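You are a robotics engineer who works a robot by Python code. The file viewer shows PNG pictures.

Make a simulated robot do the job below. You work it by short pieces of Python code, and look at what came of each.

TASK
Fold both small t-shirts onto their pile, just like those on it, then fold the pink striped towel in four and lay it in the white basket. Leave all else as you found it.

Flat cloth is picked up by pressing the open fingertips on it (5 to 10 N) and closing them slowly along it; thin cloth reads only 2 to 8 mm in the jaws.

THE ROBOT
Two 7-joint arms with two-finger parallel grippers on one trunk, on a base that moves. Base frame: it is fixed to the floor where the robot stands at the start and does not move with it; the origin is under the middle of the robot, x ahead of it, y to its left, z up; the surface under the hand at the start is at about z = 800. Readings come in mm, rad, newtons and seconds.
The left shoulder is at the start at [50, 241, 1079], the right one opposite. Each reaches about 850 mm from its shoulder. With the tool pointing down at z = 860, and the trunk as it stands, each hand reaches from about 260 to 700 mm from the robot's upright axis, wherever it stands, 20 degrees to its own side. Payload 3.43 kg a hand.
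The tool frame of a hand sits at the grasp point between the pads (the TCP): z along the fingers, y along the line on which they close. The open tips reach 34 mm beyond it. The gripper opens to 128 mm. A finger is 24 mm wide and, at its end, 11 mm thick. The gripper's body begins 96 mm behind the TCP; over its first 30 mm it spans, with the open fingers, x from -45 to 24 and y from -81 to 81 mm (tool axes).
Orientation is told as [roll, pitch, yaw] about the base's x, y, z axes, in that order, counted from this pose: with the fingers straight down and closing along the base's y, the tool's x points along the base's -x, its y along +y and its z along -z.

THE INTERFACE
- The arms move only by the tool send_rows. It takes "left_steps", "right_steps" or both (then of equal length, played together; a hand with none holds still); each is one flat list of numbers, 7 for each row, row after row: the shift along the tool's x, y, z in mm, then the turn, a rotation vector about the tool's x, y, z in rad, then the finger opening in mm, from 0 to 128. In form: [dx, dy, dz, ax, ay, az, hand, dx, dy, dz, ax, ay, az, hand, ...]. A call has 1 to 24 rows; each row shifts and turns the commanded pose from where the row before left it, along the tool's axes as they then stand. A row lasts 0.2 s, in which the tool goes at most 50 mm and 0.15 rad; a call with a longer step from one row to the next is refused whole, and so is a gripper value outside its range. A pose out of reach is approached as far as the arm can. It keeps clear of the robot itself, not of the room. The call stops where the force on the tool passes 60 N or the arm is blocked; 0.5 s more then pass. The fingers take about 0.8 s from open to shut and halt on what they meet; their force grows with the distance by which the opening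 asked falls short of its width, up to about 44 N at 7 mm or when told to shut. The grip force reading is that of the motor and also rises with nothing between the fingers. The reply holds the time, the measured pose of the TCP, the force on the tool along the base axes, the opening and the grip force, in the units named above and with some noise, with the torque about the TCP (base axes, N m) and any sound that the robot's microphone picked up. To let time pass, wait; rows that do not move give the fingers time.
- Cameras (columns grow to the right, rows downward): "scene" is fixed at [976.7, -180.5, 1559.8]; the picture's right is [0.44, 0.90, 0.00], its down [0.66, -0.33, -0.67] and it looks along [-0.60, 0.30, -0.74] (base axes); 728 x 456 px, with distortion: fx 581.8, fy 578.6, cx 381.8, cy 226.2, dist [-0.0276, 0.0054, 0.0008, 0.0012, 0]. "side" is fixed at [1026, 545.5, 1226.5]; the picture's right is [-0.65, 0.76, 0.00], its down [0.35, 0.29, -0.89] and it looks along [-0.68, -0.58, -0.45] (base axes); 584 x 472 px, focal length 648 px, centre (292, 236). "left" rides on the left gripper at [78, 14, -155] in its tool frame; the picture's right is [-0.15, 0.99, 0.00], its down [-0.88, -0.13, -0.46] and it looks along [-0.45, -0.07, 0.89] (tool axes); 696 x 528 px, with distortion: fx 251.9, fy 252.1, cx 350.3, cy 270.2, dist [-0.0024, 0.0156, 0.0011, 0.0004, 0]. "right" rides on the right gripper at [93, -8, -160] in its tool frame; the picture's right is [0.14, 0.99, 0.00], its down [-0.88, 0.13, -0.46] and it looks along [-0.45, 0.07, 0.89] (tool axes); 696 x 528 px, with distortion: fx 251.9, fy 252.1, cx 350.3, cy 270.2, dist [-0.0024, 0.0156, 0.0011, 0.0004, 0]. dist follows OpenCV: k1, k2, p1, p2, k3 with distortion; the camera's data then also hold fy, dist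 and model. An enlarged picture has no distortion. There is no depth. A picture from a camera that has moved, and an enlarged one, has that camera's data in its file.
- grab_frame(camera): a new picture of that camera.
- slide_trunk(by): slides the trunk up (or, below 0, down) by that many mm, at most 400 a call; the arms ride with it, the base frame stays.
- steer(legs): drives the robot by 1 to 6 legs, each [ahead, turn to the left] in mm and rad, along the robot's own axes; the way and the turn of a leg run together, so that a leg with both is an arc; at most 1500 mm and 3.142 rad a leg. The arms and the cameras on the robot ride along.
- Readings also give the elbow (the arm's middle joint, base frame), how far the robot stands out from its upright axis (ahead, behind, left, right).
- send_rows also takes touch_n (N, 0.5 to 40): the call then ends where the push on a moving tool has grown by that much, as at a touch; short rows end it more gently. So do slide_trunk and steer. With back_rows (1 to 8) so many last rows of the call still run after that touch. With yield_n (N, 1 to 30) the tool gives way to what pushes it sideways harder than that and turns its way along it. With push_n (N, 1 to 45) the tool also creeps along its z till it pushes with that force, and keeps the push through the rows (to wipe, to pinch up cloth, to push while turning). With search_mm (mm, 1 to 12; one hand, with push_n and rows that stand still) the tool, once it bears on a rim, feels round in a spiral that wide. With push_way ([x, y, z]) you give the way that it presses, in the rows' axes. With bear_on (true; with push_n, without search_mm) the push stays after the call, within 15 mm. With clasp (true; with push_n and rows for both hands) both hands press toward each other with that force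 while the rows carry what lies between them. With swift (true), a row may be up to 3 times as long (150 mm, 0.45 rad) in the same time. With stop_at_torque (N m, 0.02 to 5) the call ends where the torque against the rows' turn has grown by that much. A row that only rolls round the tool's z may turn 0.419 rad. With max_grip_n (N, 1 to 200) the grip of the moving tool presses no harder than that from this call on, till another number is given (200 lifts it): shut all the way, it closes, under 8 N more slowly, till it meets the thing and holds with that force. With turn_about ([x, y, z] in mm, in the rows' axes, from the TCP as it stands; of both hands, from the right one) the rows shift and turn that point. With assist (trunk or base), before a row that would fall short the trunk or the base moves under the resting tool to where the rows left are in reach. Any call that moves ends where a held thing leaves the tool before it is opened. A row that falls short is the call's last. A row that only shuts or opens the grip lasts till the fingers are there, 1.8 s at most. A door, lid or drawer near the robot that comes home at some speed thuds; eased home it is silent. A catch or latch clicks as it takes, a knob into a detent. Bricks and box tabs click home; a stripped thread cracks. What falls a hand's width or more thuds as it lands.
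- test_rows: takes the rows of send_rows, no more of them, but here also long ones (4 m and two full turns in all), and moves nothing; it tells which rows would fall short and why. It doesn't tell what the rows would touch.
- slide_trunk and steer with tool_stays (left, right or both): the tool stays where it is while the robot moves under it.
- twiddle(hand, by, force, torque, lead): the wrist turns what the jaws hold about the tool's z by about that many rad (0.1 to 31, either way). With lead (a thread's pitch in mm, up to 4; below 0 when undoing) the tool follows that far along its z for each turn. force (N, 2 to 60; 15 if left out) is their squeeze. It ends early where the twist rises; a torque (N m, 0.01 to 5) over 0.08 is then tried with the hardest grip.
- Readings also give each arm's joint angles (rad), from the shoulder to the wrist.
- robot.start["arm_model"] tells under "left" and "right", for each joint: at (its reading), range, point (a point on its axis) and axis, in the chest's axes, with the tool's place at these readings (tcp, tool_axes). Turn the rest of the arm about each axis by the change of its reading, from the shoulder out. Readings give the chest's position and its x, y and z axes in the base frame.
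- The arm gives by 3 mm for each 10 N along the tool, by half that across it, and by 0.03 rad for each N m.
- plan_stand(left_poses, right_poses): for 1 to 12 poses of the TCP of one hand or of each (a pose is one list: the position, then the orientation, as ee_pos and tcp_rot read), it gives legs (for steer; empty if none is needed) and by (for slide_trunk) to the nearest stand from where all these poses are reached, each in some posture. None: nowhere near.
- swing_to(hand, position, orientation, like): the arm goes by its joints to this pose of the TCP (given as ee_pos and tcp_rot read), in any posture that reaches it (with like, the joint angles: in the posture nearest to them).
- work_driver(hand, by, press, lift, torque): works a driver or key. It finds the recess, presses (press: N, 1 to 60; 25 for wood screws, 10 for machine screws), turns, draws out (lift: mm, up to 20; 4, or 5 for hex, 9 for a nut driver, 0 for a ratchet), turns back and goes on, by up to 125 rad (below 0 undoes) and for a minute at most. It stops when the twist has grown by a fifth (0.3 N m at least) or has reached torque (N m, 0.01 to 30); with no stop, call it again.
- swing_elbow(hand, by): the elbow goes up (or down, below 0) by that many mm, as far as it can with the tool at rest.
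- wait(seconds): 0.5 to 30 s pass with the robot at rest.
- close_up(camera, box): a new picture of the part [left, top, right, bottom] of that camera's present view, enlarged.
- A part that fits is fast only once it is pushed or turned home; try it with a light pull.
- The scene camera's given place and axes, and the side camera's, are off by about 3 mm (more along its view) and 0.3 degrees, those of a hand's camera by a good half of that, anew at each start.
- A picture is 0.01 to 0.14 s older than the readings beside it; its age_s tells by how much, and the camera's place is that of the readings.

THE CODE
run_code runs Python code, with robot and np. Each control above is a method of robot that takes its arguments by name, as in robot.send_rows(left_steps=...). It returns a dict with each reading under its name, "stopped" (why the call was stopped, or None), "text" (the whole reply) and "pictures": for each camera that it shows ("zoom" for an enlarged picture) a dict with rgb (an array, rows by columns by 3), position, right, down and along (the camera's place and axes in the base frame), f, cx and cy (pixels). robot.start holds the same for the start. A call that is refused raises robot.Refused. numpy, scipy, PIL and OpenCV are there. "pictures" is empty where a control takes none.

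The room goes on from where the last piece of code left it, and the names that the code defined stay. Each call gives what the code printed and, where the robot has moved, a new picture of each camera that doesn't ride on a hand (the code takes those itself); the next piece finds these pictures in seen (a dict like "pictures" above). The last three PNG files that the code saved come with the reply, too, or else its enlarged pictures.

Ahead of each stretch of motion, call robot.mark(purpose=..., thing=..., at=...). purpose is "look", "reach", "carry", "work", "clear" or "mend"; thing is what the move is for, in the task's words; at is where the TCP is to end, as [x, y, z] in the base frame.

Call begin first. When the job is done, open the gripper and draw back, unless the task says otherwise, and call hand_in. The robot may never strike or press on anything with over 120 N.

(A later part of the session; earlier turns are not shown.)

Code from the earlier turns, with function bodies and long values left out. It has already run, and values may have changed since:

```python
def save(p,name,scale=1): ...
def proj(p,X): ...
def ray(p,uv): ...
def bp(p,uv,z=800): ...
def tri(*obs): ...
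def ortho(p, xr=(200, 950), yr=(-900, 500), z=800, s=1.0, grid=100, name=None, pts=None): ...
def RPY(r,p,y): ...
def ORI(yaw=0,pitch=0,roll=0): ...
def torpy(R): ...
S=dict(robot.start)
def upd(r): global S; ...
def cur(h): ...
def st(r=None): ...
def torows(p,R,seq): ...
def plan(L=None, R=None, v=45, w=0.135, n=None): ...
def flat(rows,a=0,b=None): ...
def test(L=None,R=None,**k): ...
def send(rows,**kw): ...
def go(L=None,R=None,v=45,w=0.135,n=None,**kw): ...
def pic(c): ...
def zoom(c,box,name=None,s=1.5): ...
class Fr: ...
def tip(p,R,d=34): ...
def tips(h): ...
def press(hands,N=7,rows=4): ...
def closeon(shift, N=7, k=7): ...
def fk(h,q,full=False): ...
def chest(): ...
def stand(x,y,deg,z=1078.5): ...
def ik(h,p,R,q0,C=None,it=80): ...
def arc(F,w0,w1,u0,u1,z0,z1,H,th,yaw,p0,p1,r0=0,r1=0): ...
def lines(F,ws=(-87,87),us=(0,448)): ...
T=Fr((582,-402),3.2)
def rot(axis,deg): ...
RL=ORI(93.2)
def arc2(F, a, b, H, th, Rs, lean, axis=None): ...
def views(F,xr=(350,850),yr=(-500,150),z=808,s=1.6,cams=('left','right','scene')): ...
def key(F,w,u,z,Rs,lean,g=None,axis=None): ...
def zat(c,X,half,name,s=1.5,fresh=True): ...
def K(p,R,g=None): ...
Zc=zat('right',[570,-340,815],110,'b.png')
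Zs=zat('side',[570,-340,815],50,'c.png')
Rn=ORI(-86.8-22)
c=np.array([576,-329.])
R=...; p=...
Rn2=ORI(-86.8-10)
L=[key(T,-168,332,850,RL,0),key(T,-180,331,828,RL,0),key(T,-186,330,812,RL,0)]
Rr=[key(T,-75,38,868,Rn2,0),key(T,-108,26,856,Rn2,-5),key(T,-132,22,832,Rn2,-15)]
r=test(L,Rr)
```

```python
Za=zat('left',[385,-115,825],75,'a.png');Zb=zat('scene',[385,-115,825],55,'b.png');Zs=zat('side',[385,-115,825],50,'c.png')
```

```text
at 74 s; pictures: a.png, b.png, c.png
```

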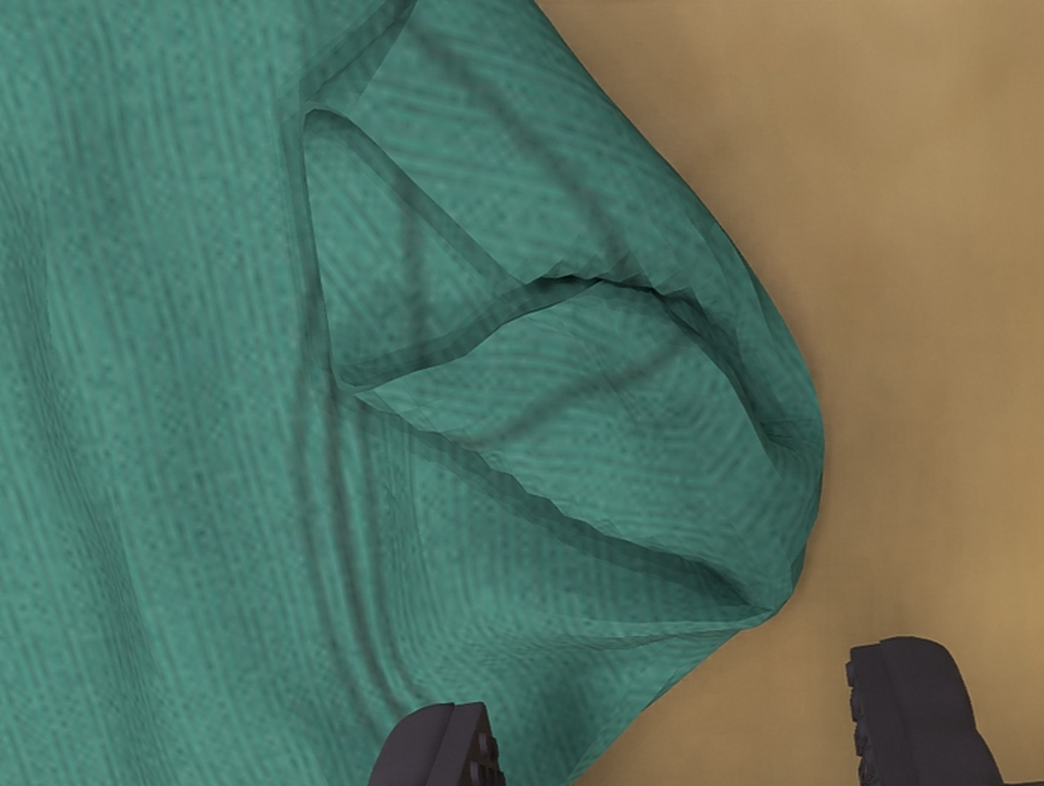

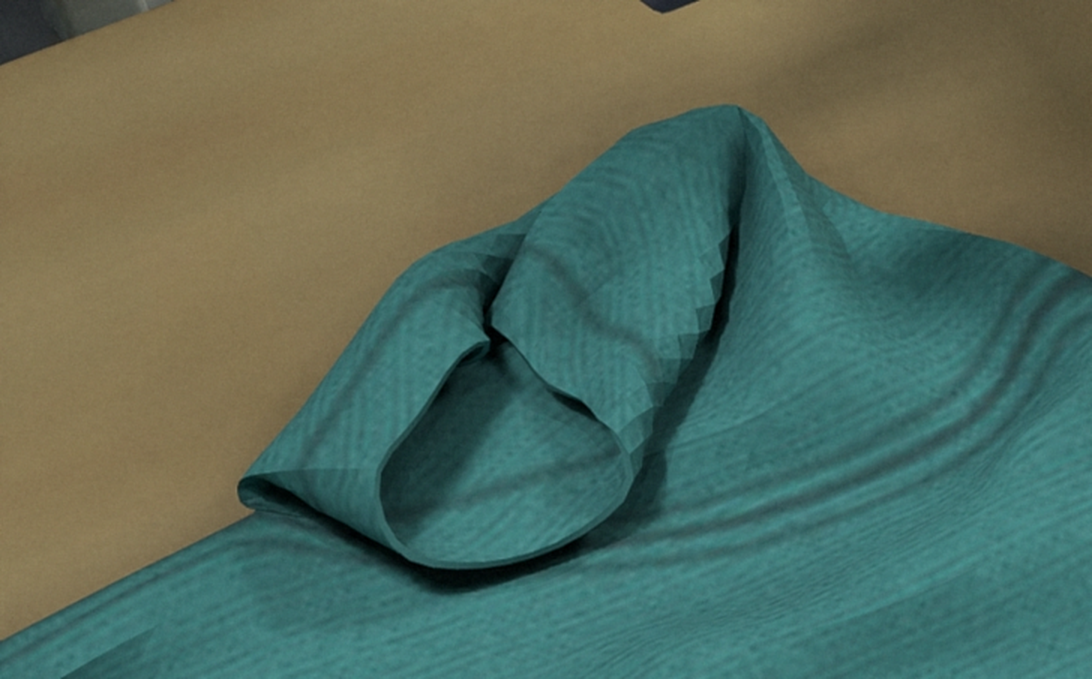

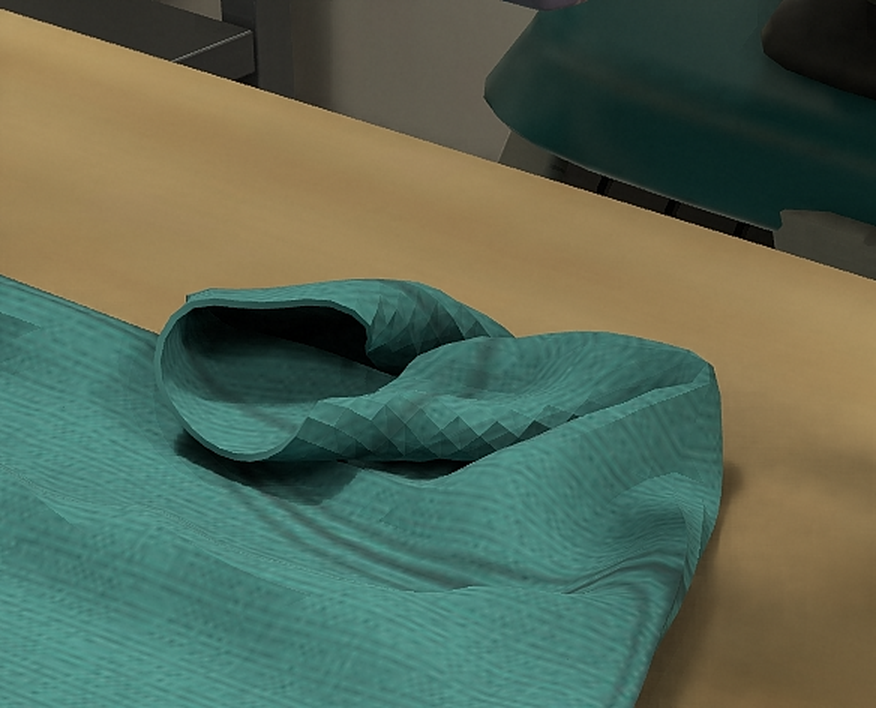

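```python
c1,e=tri((Za,(345/1.5,390/1.5)),(Zb,(630/1.5,470/1.5)),(Zs,(290/1.5,440/1.5)));print(c1,e)
print(tri((Za,(600/1.5,281/1.5)),(Zb,(492/1.5,325/1.5))),tri((Za,(770/1.5,610/1.5)),(Zb,(738/1.5,106/1.5)),(Zs,(712/1.5,365/1.5))),tri((Za,(310/1.5,110/1.5)),(Zs,(175/1.5,320/1.5))))
c=c1[:2]+[-14,3]
L=[K([*c,850],RL,38),K([*c,811],RL,38)]
robot.mark(purpose='mend',thing='teal t-shirt',at=list(L[-1][0]))
go(L,v=[45,15]);st();zoom('left',[230,150,470,330],'l.png');zat('side',[385,-115,825],50,'c.png')
```

```text
[ 414.4 -115.8  820.5] [3.0, 5.6, 5.5]
(array([ 372. , -125.3,  818.4]), [3.8, 3.8]) (array([352.6, -76.1, 824.6]), [3.3, 5.3, 3.4]) (array([ 408.8, -156.5,  828.1]), [1.1, 1.1])
t 75.4 stop None base [74.4, -240.9, 0.034] chest [74.3, -243.8, 1079.3]
  left [ 400.  -112.6  844.4] rpy [-0.2 -0.2 93.6] F [-0.6  2.4  0.8] w 38.3 gf 0.1 elb [364.0, 182.0, 1121.0] q [ 1.75  0.66 -1.75  2.23 -1.5   1.43  0.01]
  right [ 440.8 -388.6  864.7] rpy [ 14.5   2.2 -96.4] F [-2.2 -0.4 -1.8] w 3.0 gf 44.2 elb [343.0, -657.0, 1227.0] q [ 2.24  0.67 -2.22  2.37 -1.61  1.08  0.18]
at 75 s; pictures: scene, side, l.png, c.png
```

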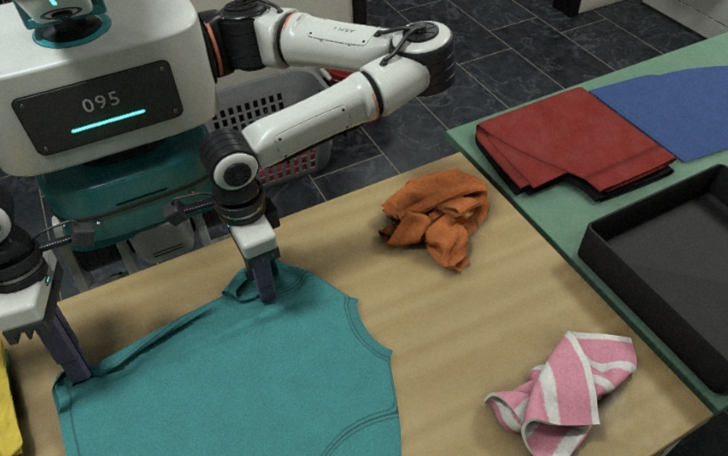

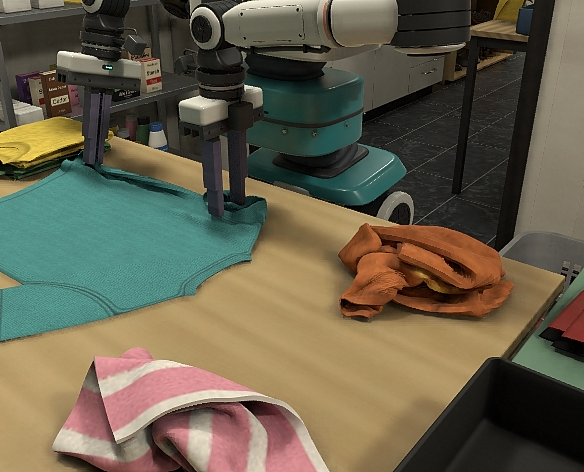

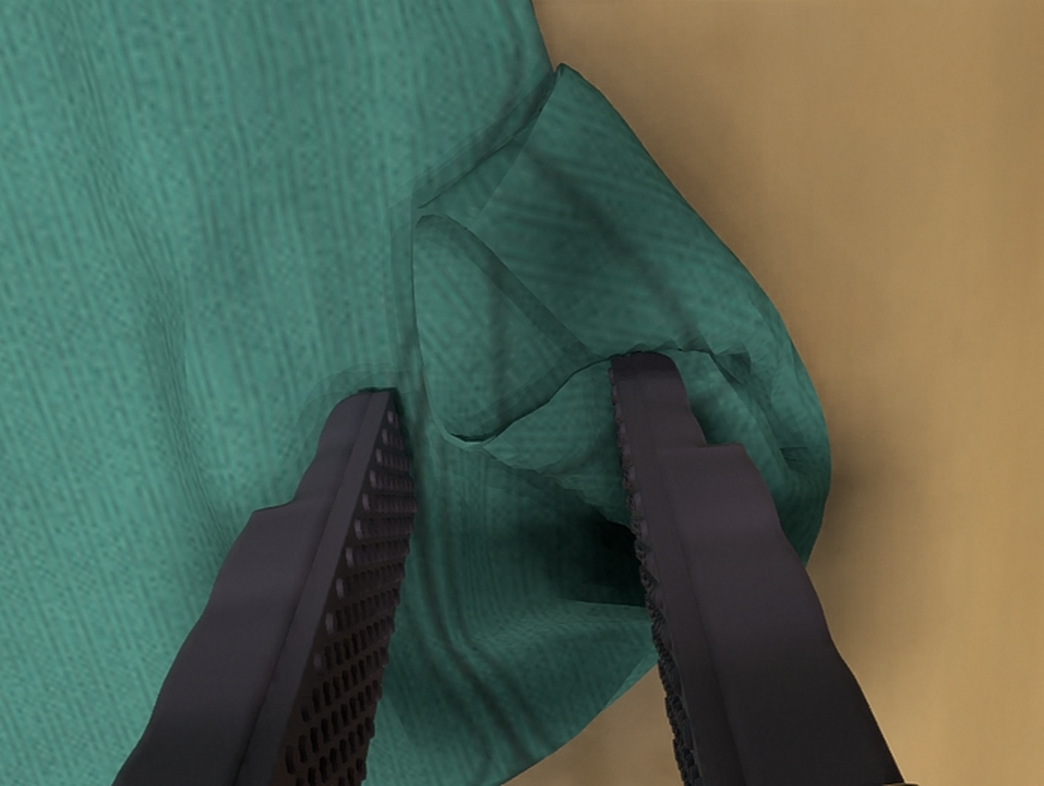

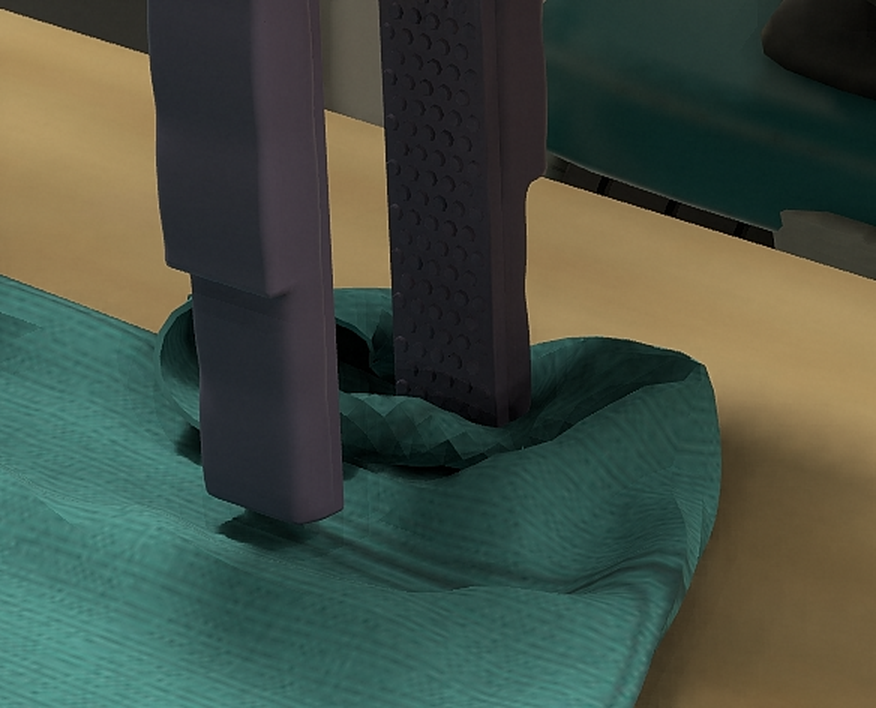

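```python
p,R=cur('left');go([(p+R[:,1]*8,None,0)],n=[6]);st()
T=Fr((562,-422),3.4)
if S['left_grip_width']>.8:
    go([key(T,-160,325,860,RL,0),key(T,-175,335,905,RL,0)],v=25);st()
save(pic('left'),'l.png',1.5);zoom('side',[0,90,320,350],'s.png',2);zat('scene',[400,-115,850],110,'b.png')
```

```text
t 77.1 stop None base [74.4, -240.9, 0.034] chest [74.4, -243.9, 1079.3]
  left [ 392.4 -113.4  845.2] rpy [-0.2 -0.2 93.3] F [0.2 2.1 1.3] w 3.6 gf 10.0 elb [364.0, 182.0, 1122.0] q [ 1.75  0.66 -1.75  2.26 -1.51  1.44  0.03]
  right [ 440.9 -388.5  864.7] rpy [ 14.5   2.2 -96.4] F [-2.  -0.8 -1.4] w 3.0 gf 44.2 elb [343.0, -657.0, 1227.0] q [ 2.24  0.67 -2.22  2.37 -1.61  1.08  0.18]
t 78.7 stop None base [74.4, -240.9, 0.034] chest [74.5, -243.8, 1079.3]
  left [367.4 -97.9 938.9] rpy [ 0.   0.3 93.2] F [-1.   0.9 -3.9] w 3.6 gf 9.9 elb [335.0, 202.0, 1167.0] q [ 1.94  0.75 -1.57  2.3  -1.2   1.57  0.01]
  right [ 440.8 -388.3  864.7] rpy [ 14.4   2.3 -96.4] F [-2.3 -0.4 -1.1] w 3.0 gf 43.6 elb [343.0, -657.0, 1227.0] q [ 2.24  0.67 -2.22  2.37 -1.6   1.08  0.18]
at 79 s; pictures: scene, side, l.png, s.png, b.png
```

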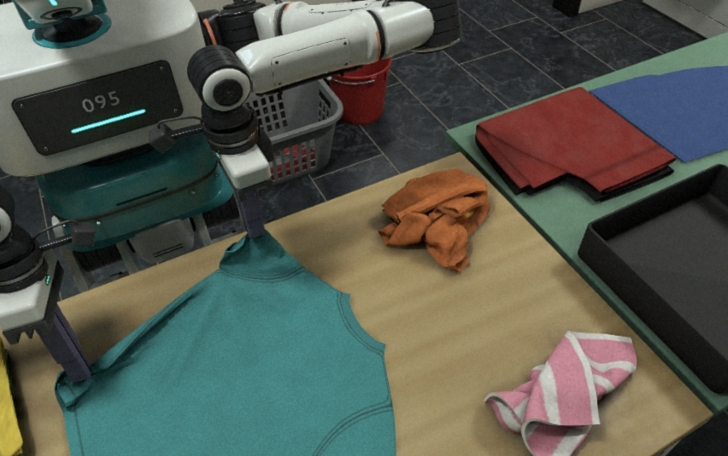

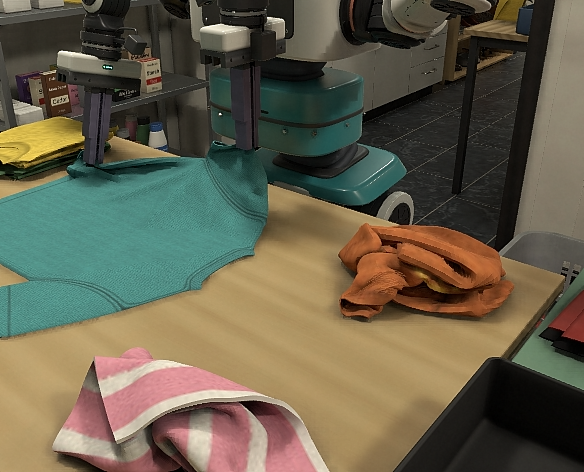

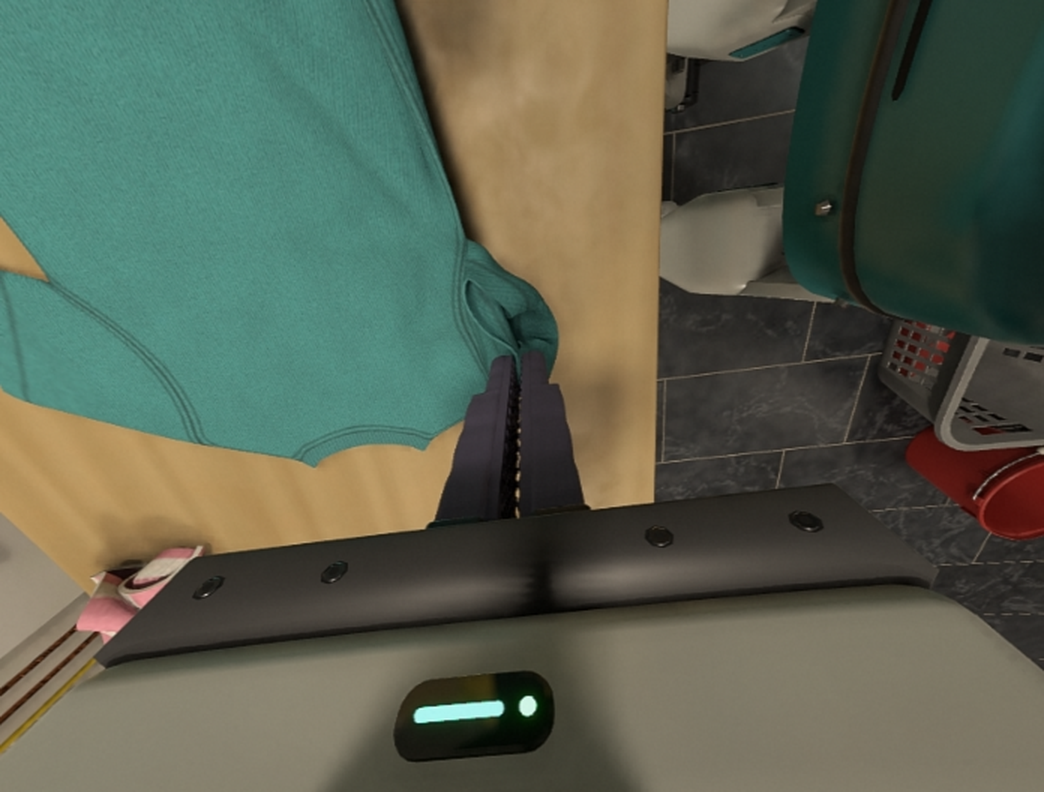

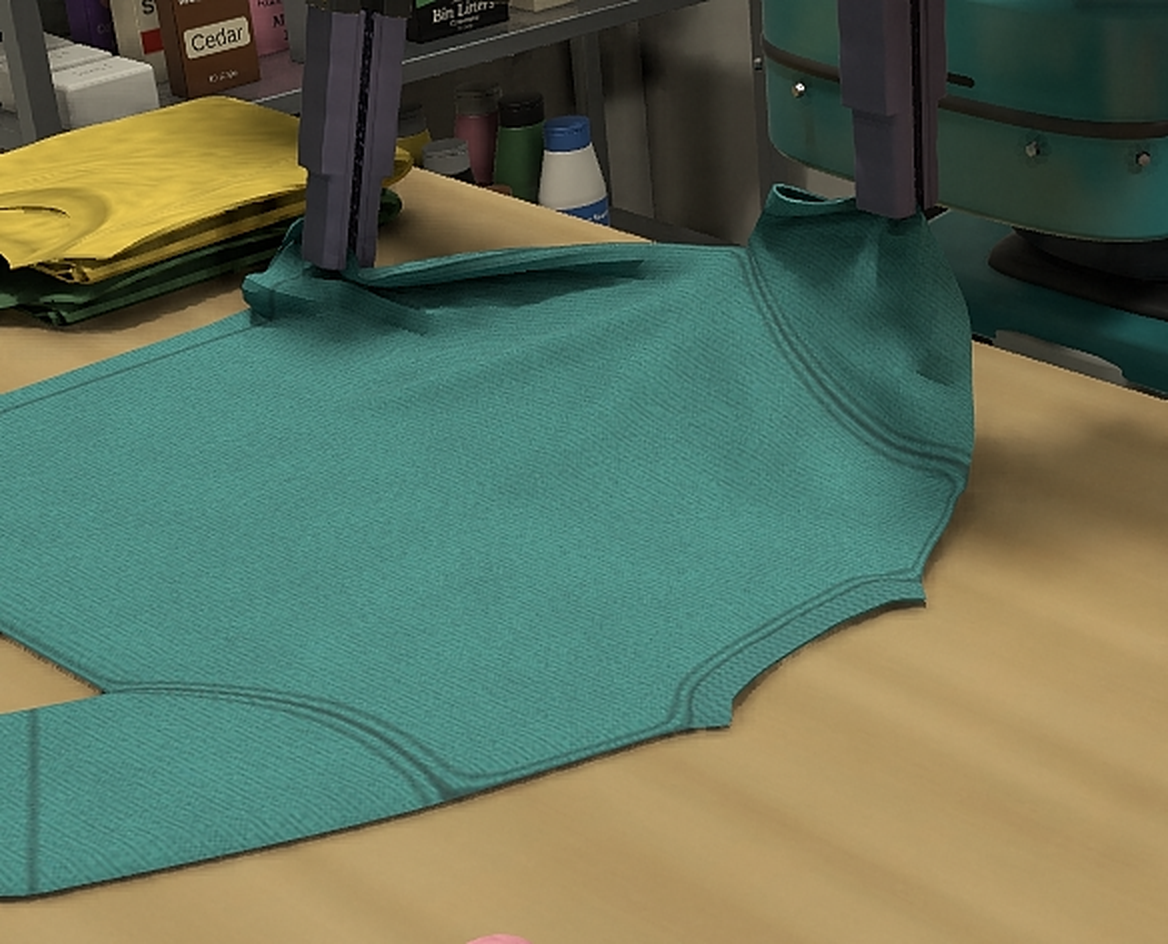

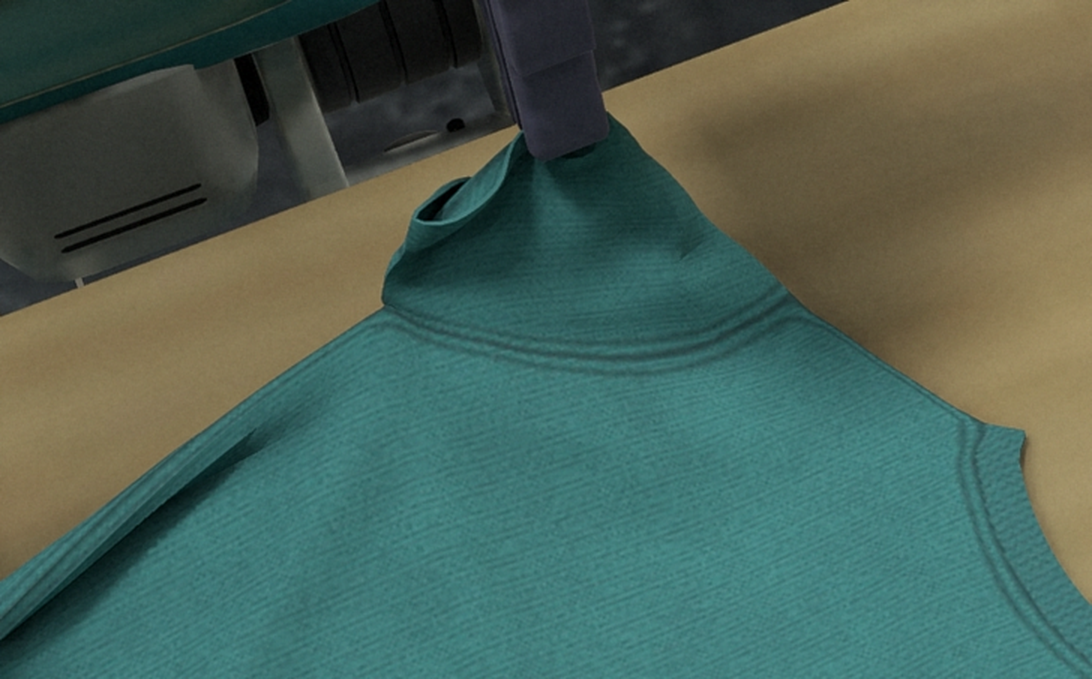

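```python
views(T,xr=(300,850),z=806,s=1.5)
```

```text
at 79 s; pictures: a.png, b.png, c.png
```

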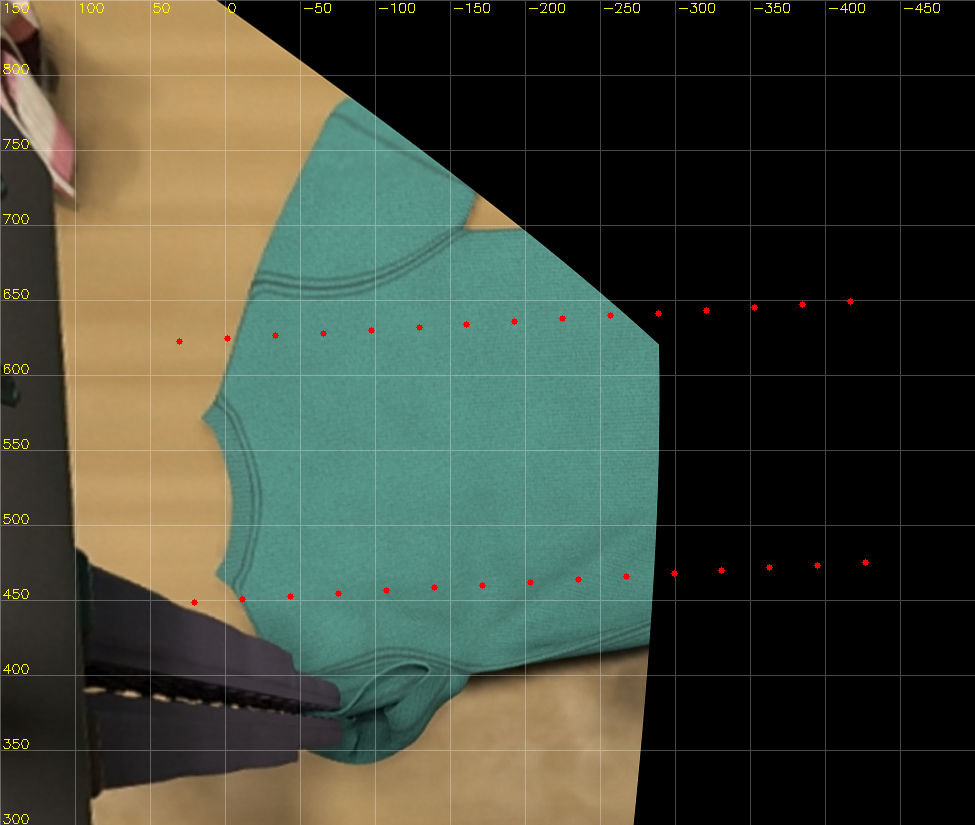

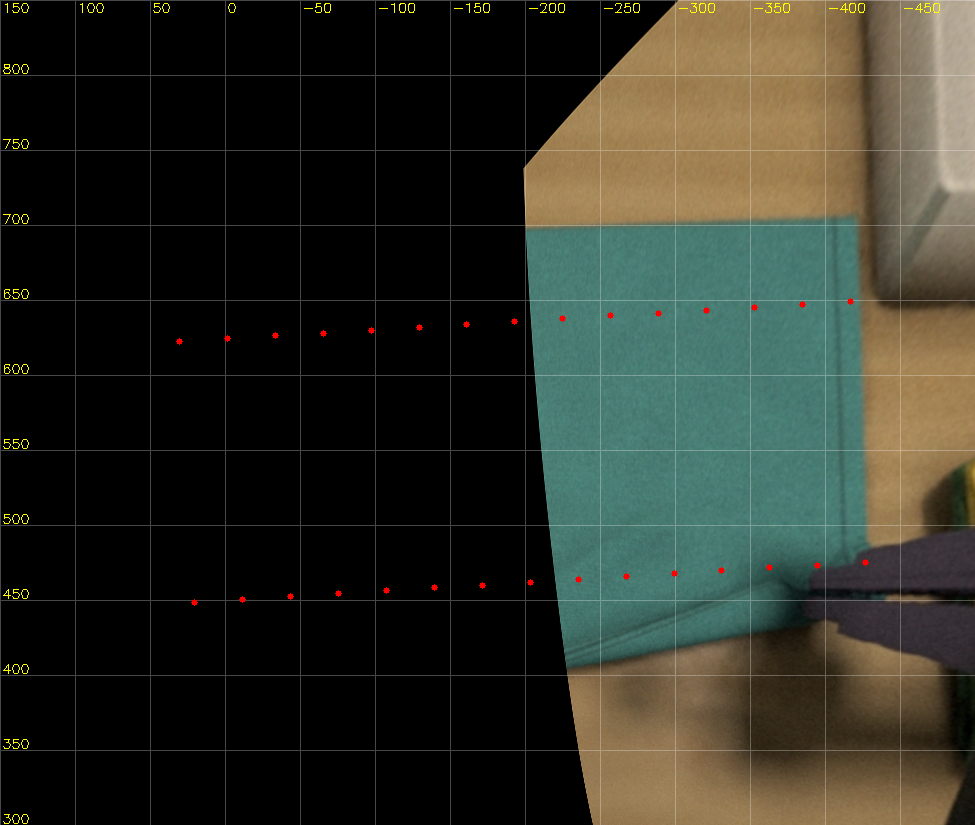

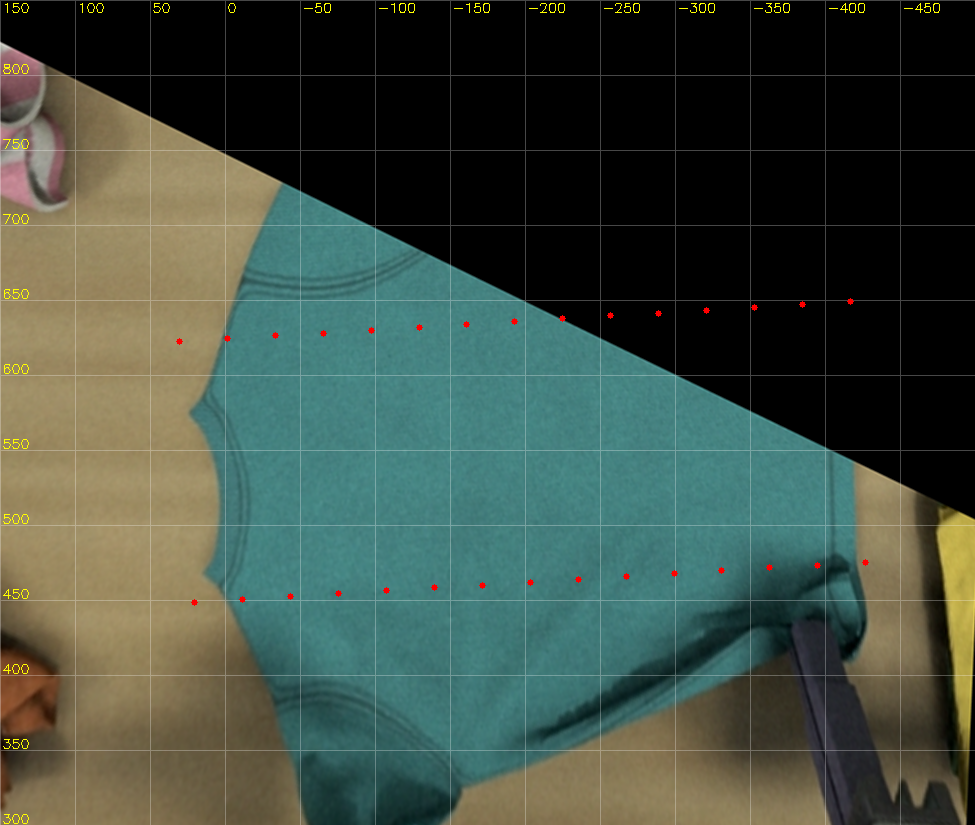

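```python
T=Fr((541,-426),2.6);RL=ORI(92.6);RR=ORI(-87.4);print(T.inv(tips('left')),T.inv(tips('right')))
L=[key(T,-160,334,890,RL,0),key(T,-125,333,902,RL,0),key(T,-80,332,903,RL,5),key(T,-35,332,888,RL,10),key(T,0,332,860,RL,16),key(T,18,332,832,RL,20)]
Rr=[key(T,-130,30,826,RR,-20),key(T,-115,28,838,RR,-16),key(T,-95,26,844,RR,-10),key(T,-72,25,840,RR,-4),key(T,-54,24,831,RR,2),key(T,-44,24,820,RR,6)]
r=test(L,Rr)
if 'every row' in r['text']:
    robot.mark(purpose='work',thing='teal t-shirt',at=list(L[-1][0]))
    go(L,Rr,v=28);st();views(T,xr=(300,800),z=810,s=1.5,cams=('left','right'));zoom('side',[0,90,320,350],'s.png',2)
```

```text
[-158.5  335.5] [-89.8  42.2]
10 rows; right hand would fall short: row 2 (row 2: joint 4 at its end (1 is at the shoulder); short by 19.0 mm and 0.07 rad; another posture of the arm reaches the last pose; with assist the robot looks for a place from which the rows are in reach)
at 79 s; pictures: scene, side
```

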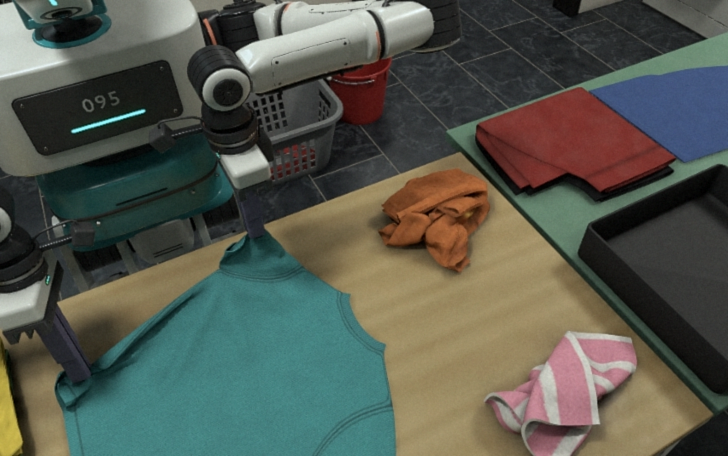

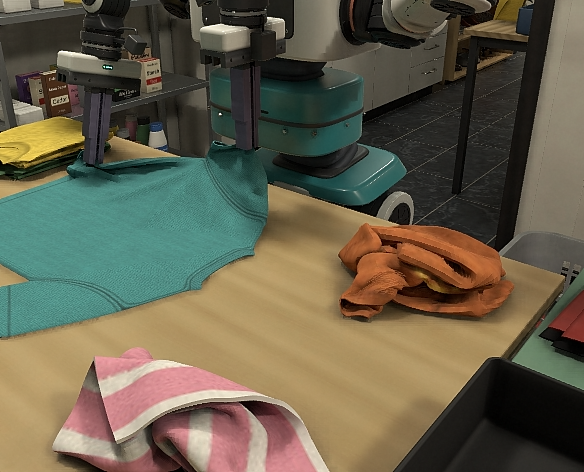

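```python
Rr[0]=key(T,-124,32,828,RR,-10);Rr[1]=key(T,-112,30,838,RR,-10);Rr[2]=key(T,-95,28,844,RR,-7)
r=test(L,Rr)
if 'every row' in r['text']:
    robot.mark(purpose='work',thing='teal t-shirt',at=list(L[-1][0]))
    go(L,Rr,v=28);st();views(T,xr=(300,800),z=810,s=1.5,cams=('left','right'));zoom('side',[0,90,320,350],'s.png',2)
```

```text
10 rows; every row is in reach
t 81.9 stop None base [74.4, -240.9, 0.034] chest [74.1, -243.8, 1079.0]
  left [555.2 -91.9 863.4] rpy [20.2 -0.1 92.7] F [-2.3  0.4  0.8] w 3.6 gf 10.0 elb [408.0, 104.9, 1101.0] q [ 1.66  0.38 -1.7   1.19 -1.21  1.75 -0.74]
  right [ 498.9 -402.9  854.2] rpy [ -5.5   0.  -87.4] F [-2.8 -0.2 -0.6] w 3.0 gf 44.2 elb [373.0, -643.0, 1192.0] q [ 2.06  0.62 -2.16  1.85 -1.16  1.25 -0.56]
at 82 s; pictures: scene, side, a.png, b.png, s.png
```

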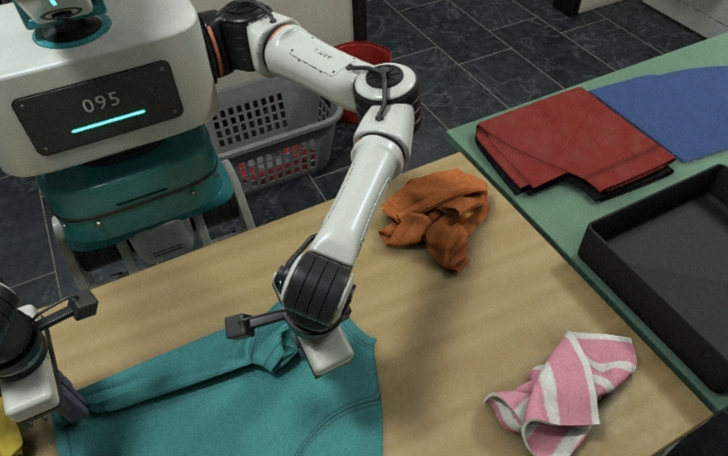

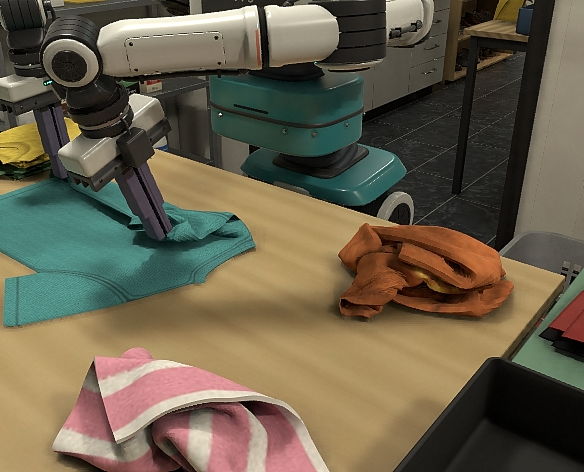

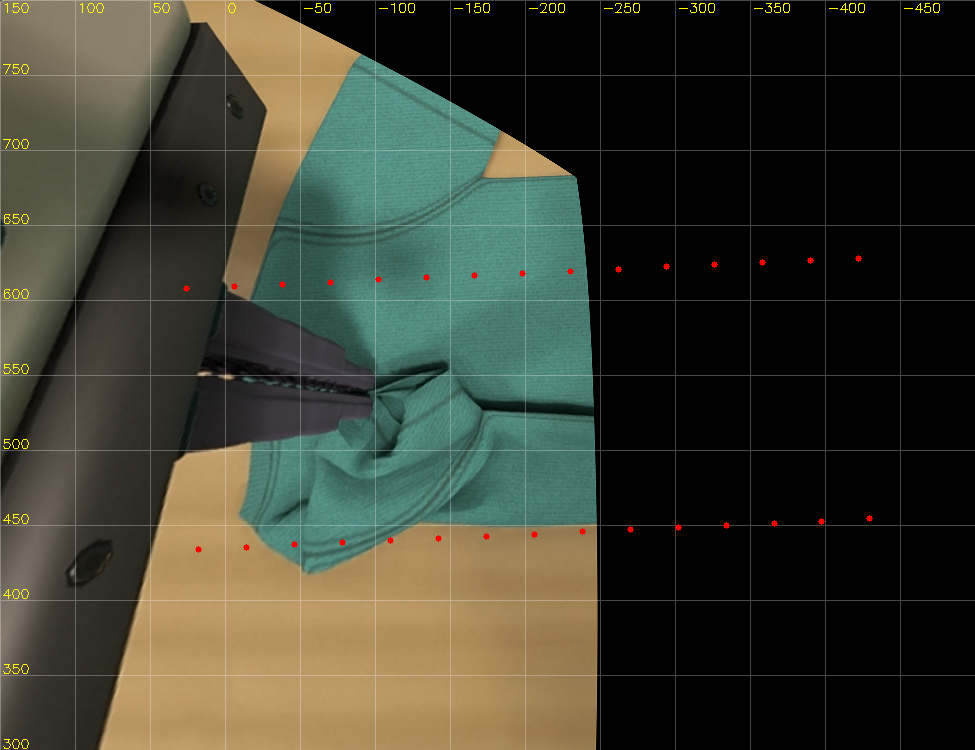

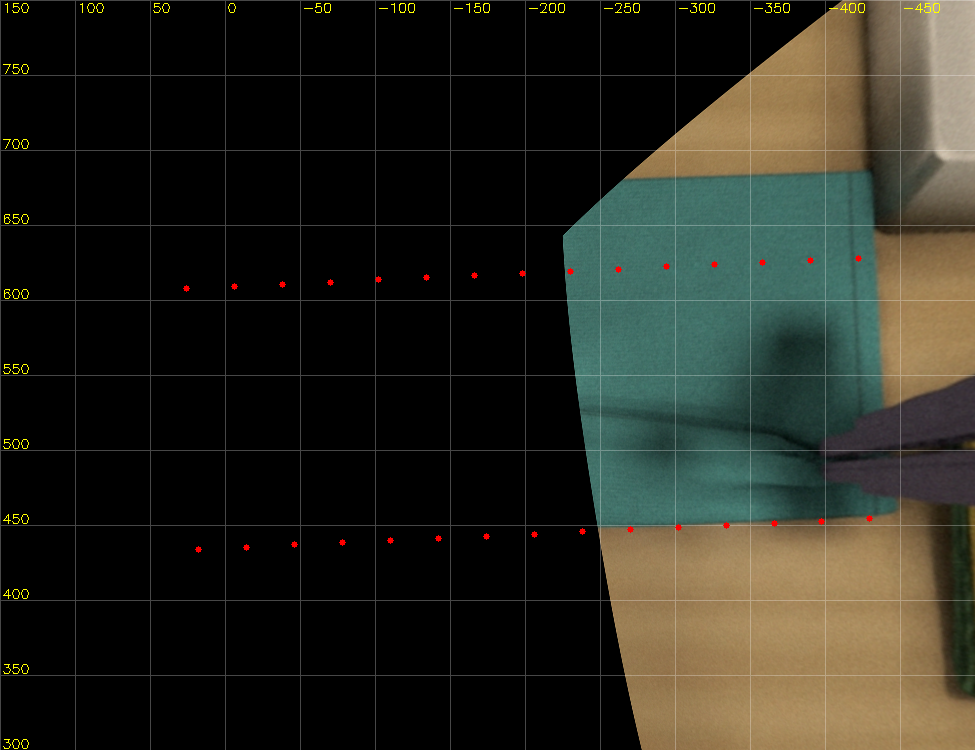

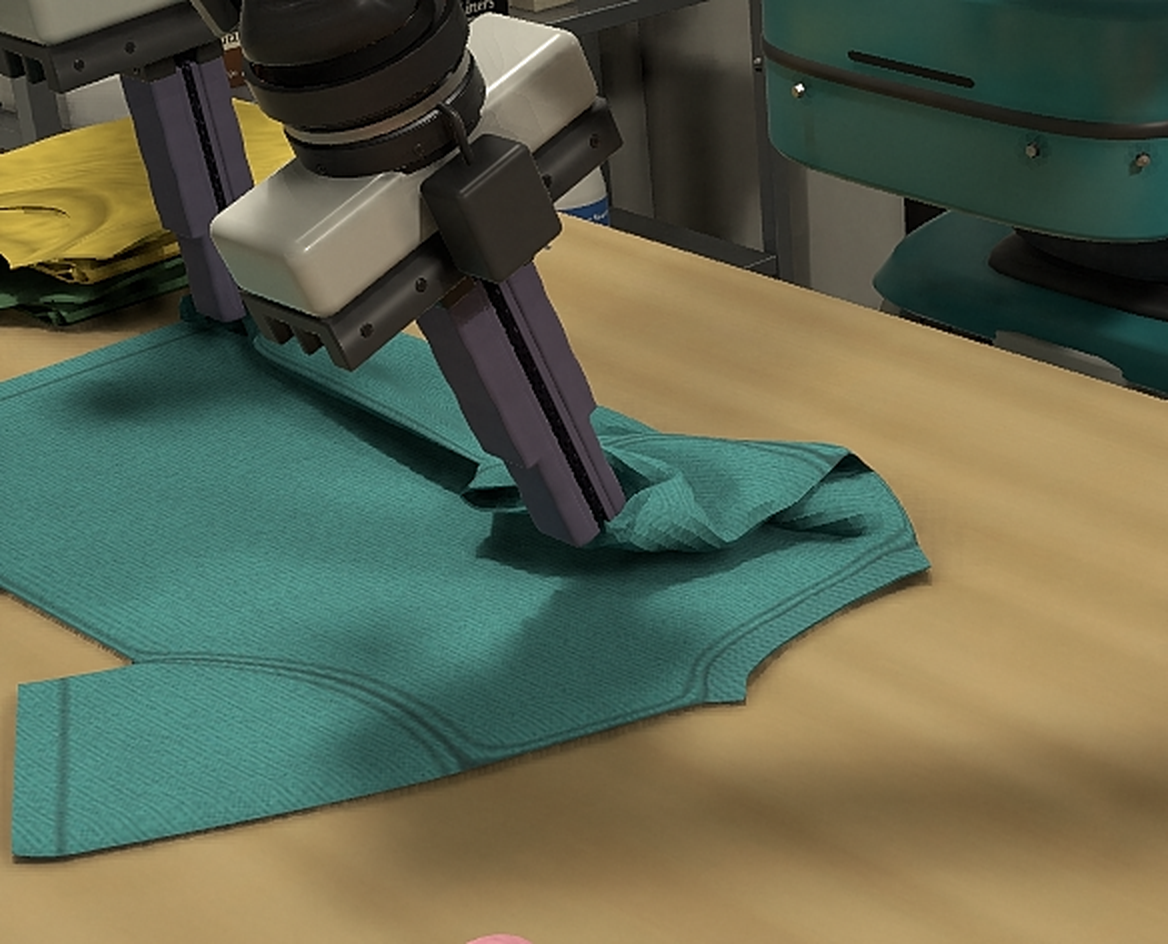

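```python
T=Fr((522,-437),1.8);RL=ORI(91.8);RR=ORI(-88.2);print(T.inv(tips('left')),T.inv(tips('right')))
L=[key(T,0,335,868,RL,14),key(T,-50,325,893,RL,8),key(T,-108,315,895,RL,0),key(T,-70,312,897,RL,6),key(T,-30,310,880,RL,12),key(T,-4,308,856,RL,17),key(T,8,308,832,RL,20)]
Rr=[key(T,-45,34,838,RR,2),key(T,-72,34,843,RR,-3),key(T,-102,34,833,RR,-8),key(T,-86,34,836,RR,-4),key(T,-72,34,833,RR,0),key(T,-62,34,827,RR,3),key(T,-57,34,819,RR,6)]
r=test(L,Rr)
if 'every row' in r['text']:
    robot.mark(purpose='mend',thing='teal t-shirt',at=list(L[-1][0]))
    go(L,Rr,v=28);st();views(T,xr=(300,800),z=810,s=1.5,cams=('left','right'));zoom('side',[0,90,320,350],'s.png',2)
```

```text
[ 32.3 343.8] [-25.3  34.8]
11 rows; every row is in reach
t 85.8 stop None base [74.5, -240.9, 0.034] chest [74.2, -243.9, 1077.9]
  left [ 532.6 -128.8  863.5] rpy [19.9 -0.1 91.9] F [-1.3  1.3  0.7] w 3.6 gf 9.6 elb [411.0, 96.0, 1100.0] q [ 1.66  0.35 -1.68  1.29 -1.19  1.72 -0.62]
  right [ 467.5 -405.4  853.1] rpy [ -6.    0.1 -88.5] F [-1.7 -1.8 -0.4] w 3.0 gf 44.0 elb [364.0, -658.0, 1188.0] q [ 2.07  0.68 -2.14  1.98 -1.2   1.26 -0.46]
at 86 s; pictures: scene, side, a.png, b.png, s.png
```

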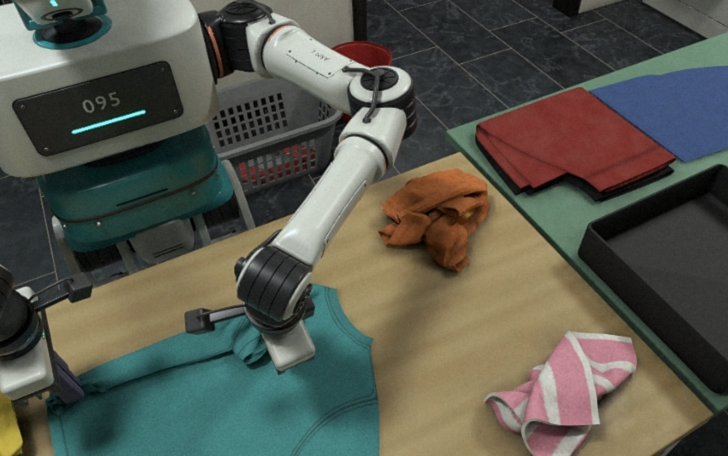

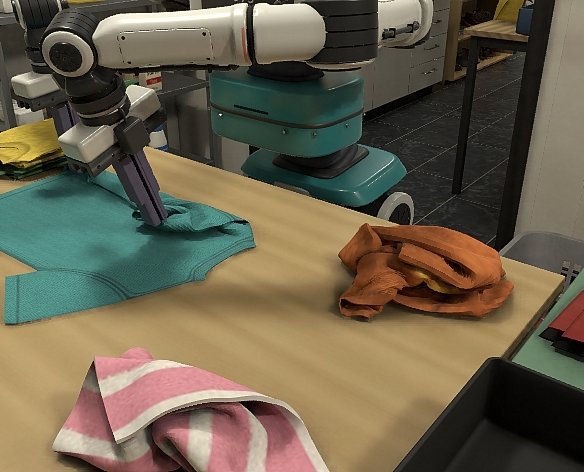

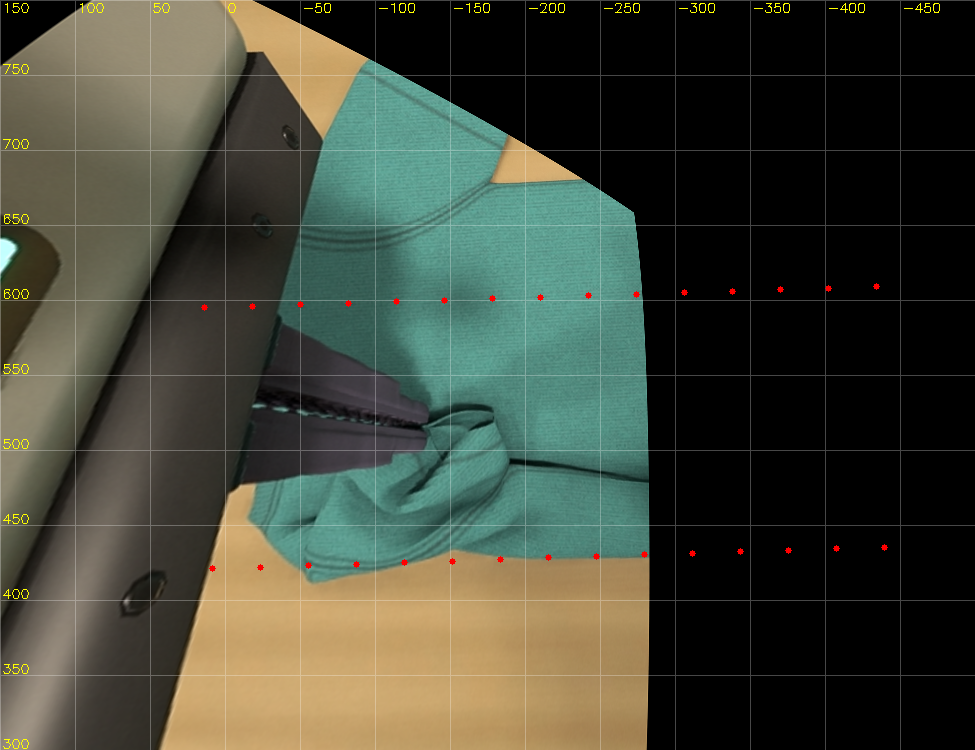

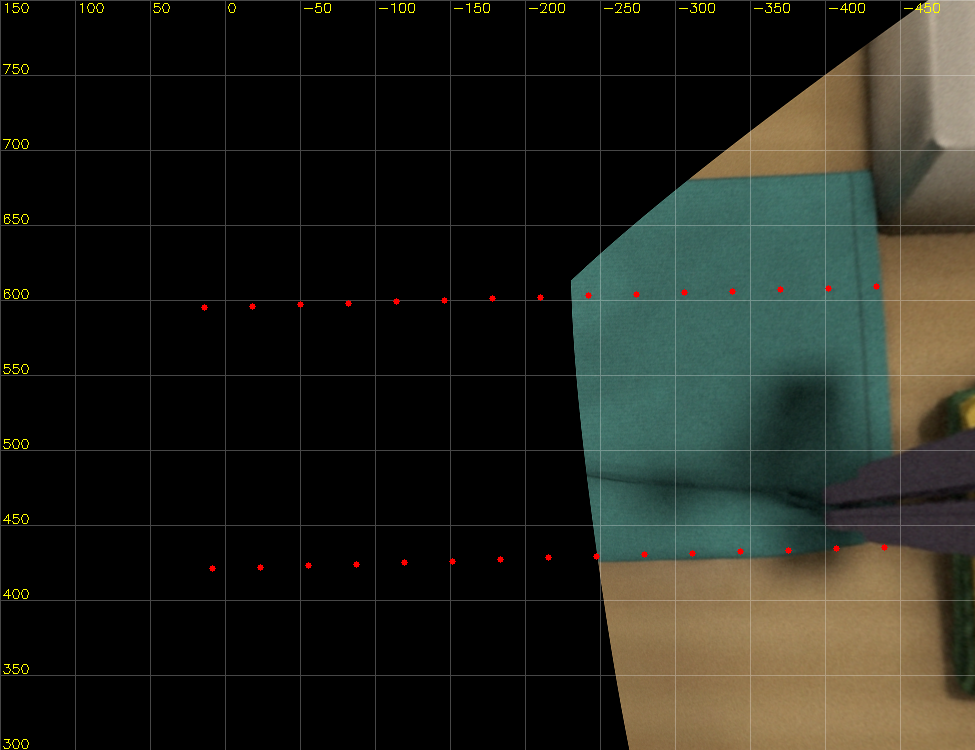

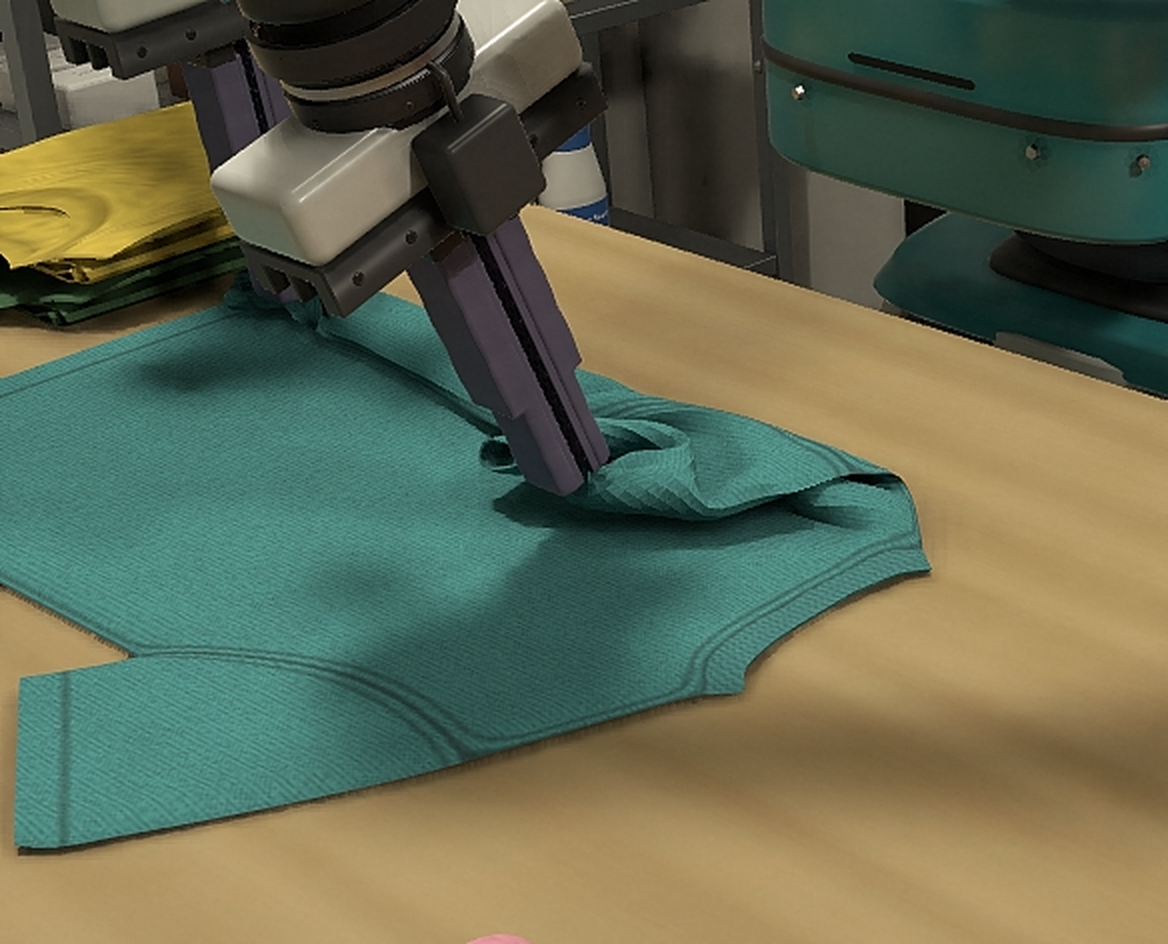

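```python
go([key(T,20,292,826,RL,20)],[key(T,-49,32,818,RR,8)],v=12)
robot.mark(purpose='clear',thing='teal t-shirt',at=list(T(100,325,950)))
L=[key(T,22,292,826,RL,20,26),key(T,36,296,850,RL,14,36),key(T,90,320,920,RL,0,36)]
Rr=[key(T,-46,32,820,RR,8,24),key(T,-34,32,846,RR,6,36),key(T,60,40,920,RR,0,36)]
r=test(L,Rr)
if 'every row' in r['text']:
    go(L,Rr,v=40,n=[3,2,3]);st();views(T,xr=(300,800),z=810,s=1.5,cams=('left','right'));zoom('side',[0,90,320,350],'s.png',2)
```

```text
5 rows; every row is in reach
t 89.1 stop None base [74.4, -240.8, 0.034] chest [74.4, -244.0, 1078.7]
  left [ 602.1 -114.2  954. ] rpy [ 0.   0.2 91.3] F [-1.3  1.7 -1.5] w 35.6 gf 0.0 elb [398.0, 105.0, 1158.0] q [ 1.85  0.38 -1.66  1.3  -1.33  1.66 -0.66]
  right [ 580.7 -394.4  954. ] rpy [ -0.4  -0.2 -88.1] F [-2.1 -1.9 -2.5] w 35.6 gf 0.1 elb [378.0, -612.0, 1217.0] q [ 2.12  0.52 -2.03  1.5  -1.08  1.46 -0.72]
at 89 s; pictures: scene, side, a.png, b.png, s.png
```

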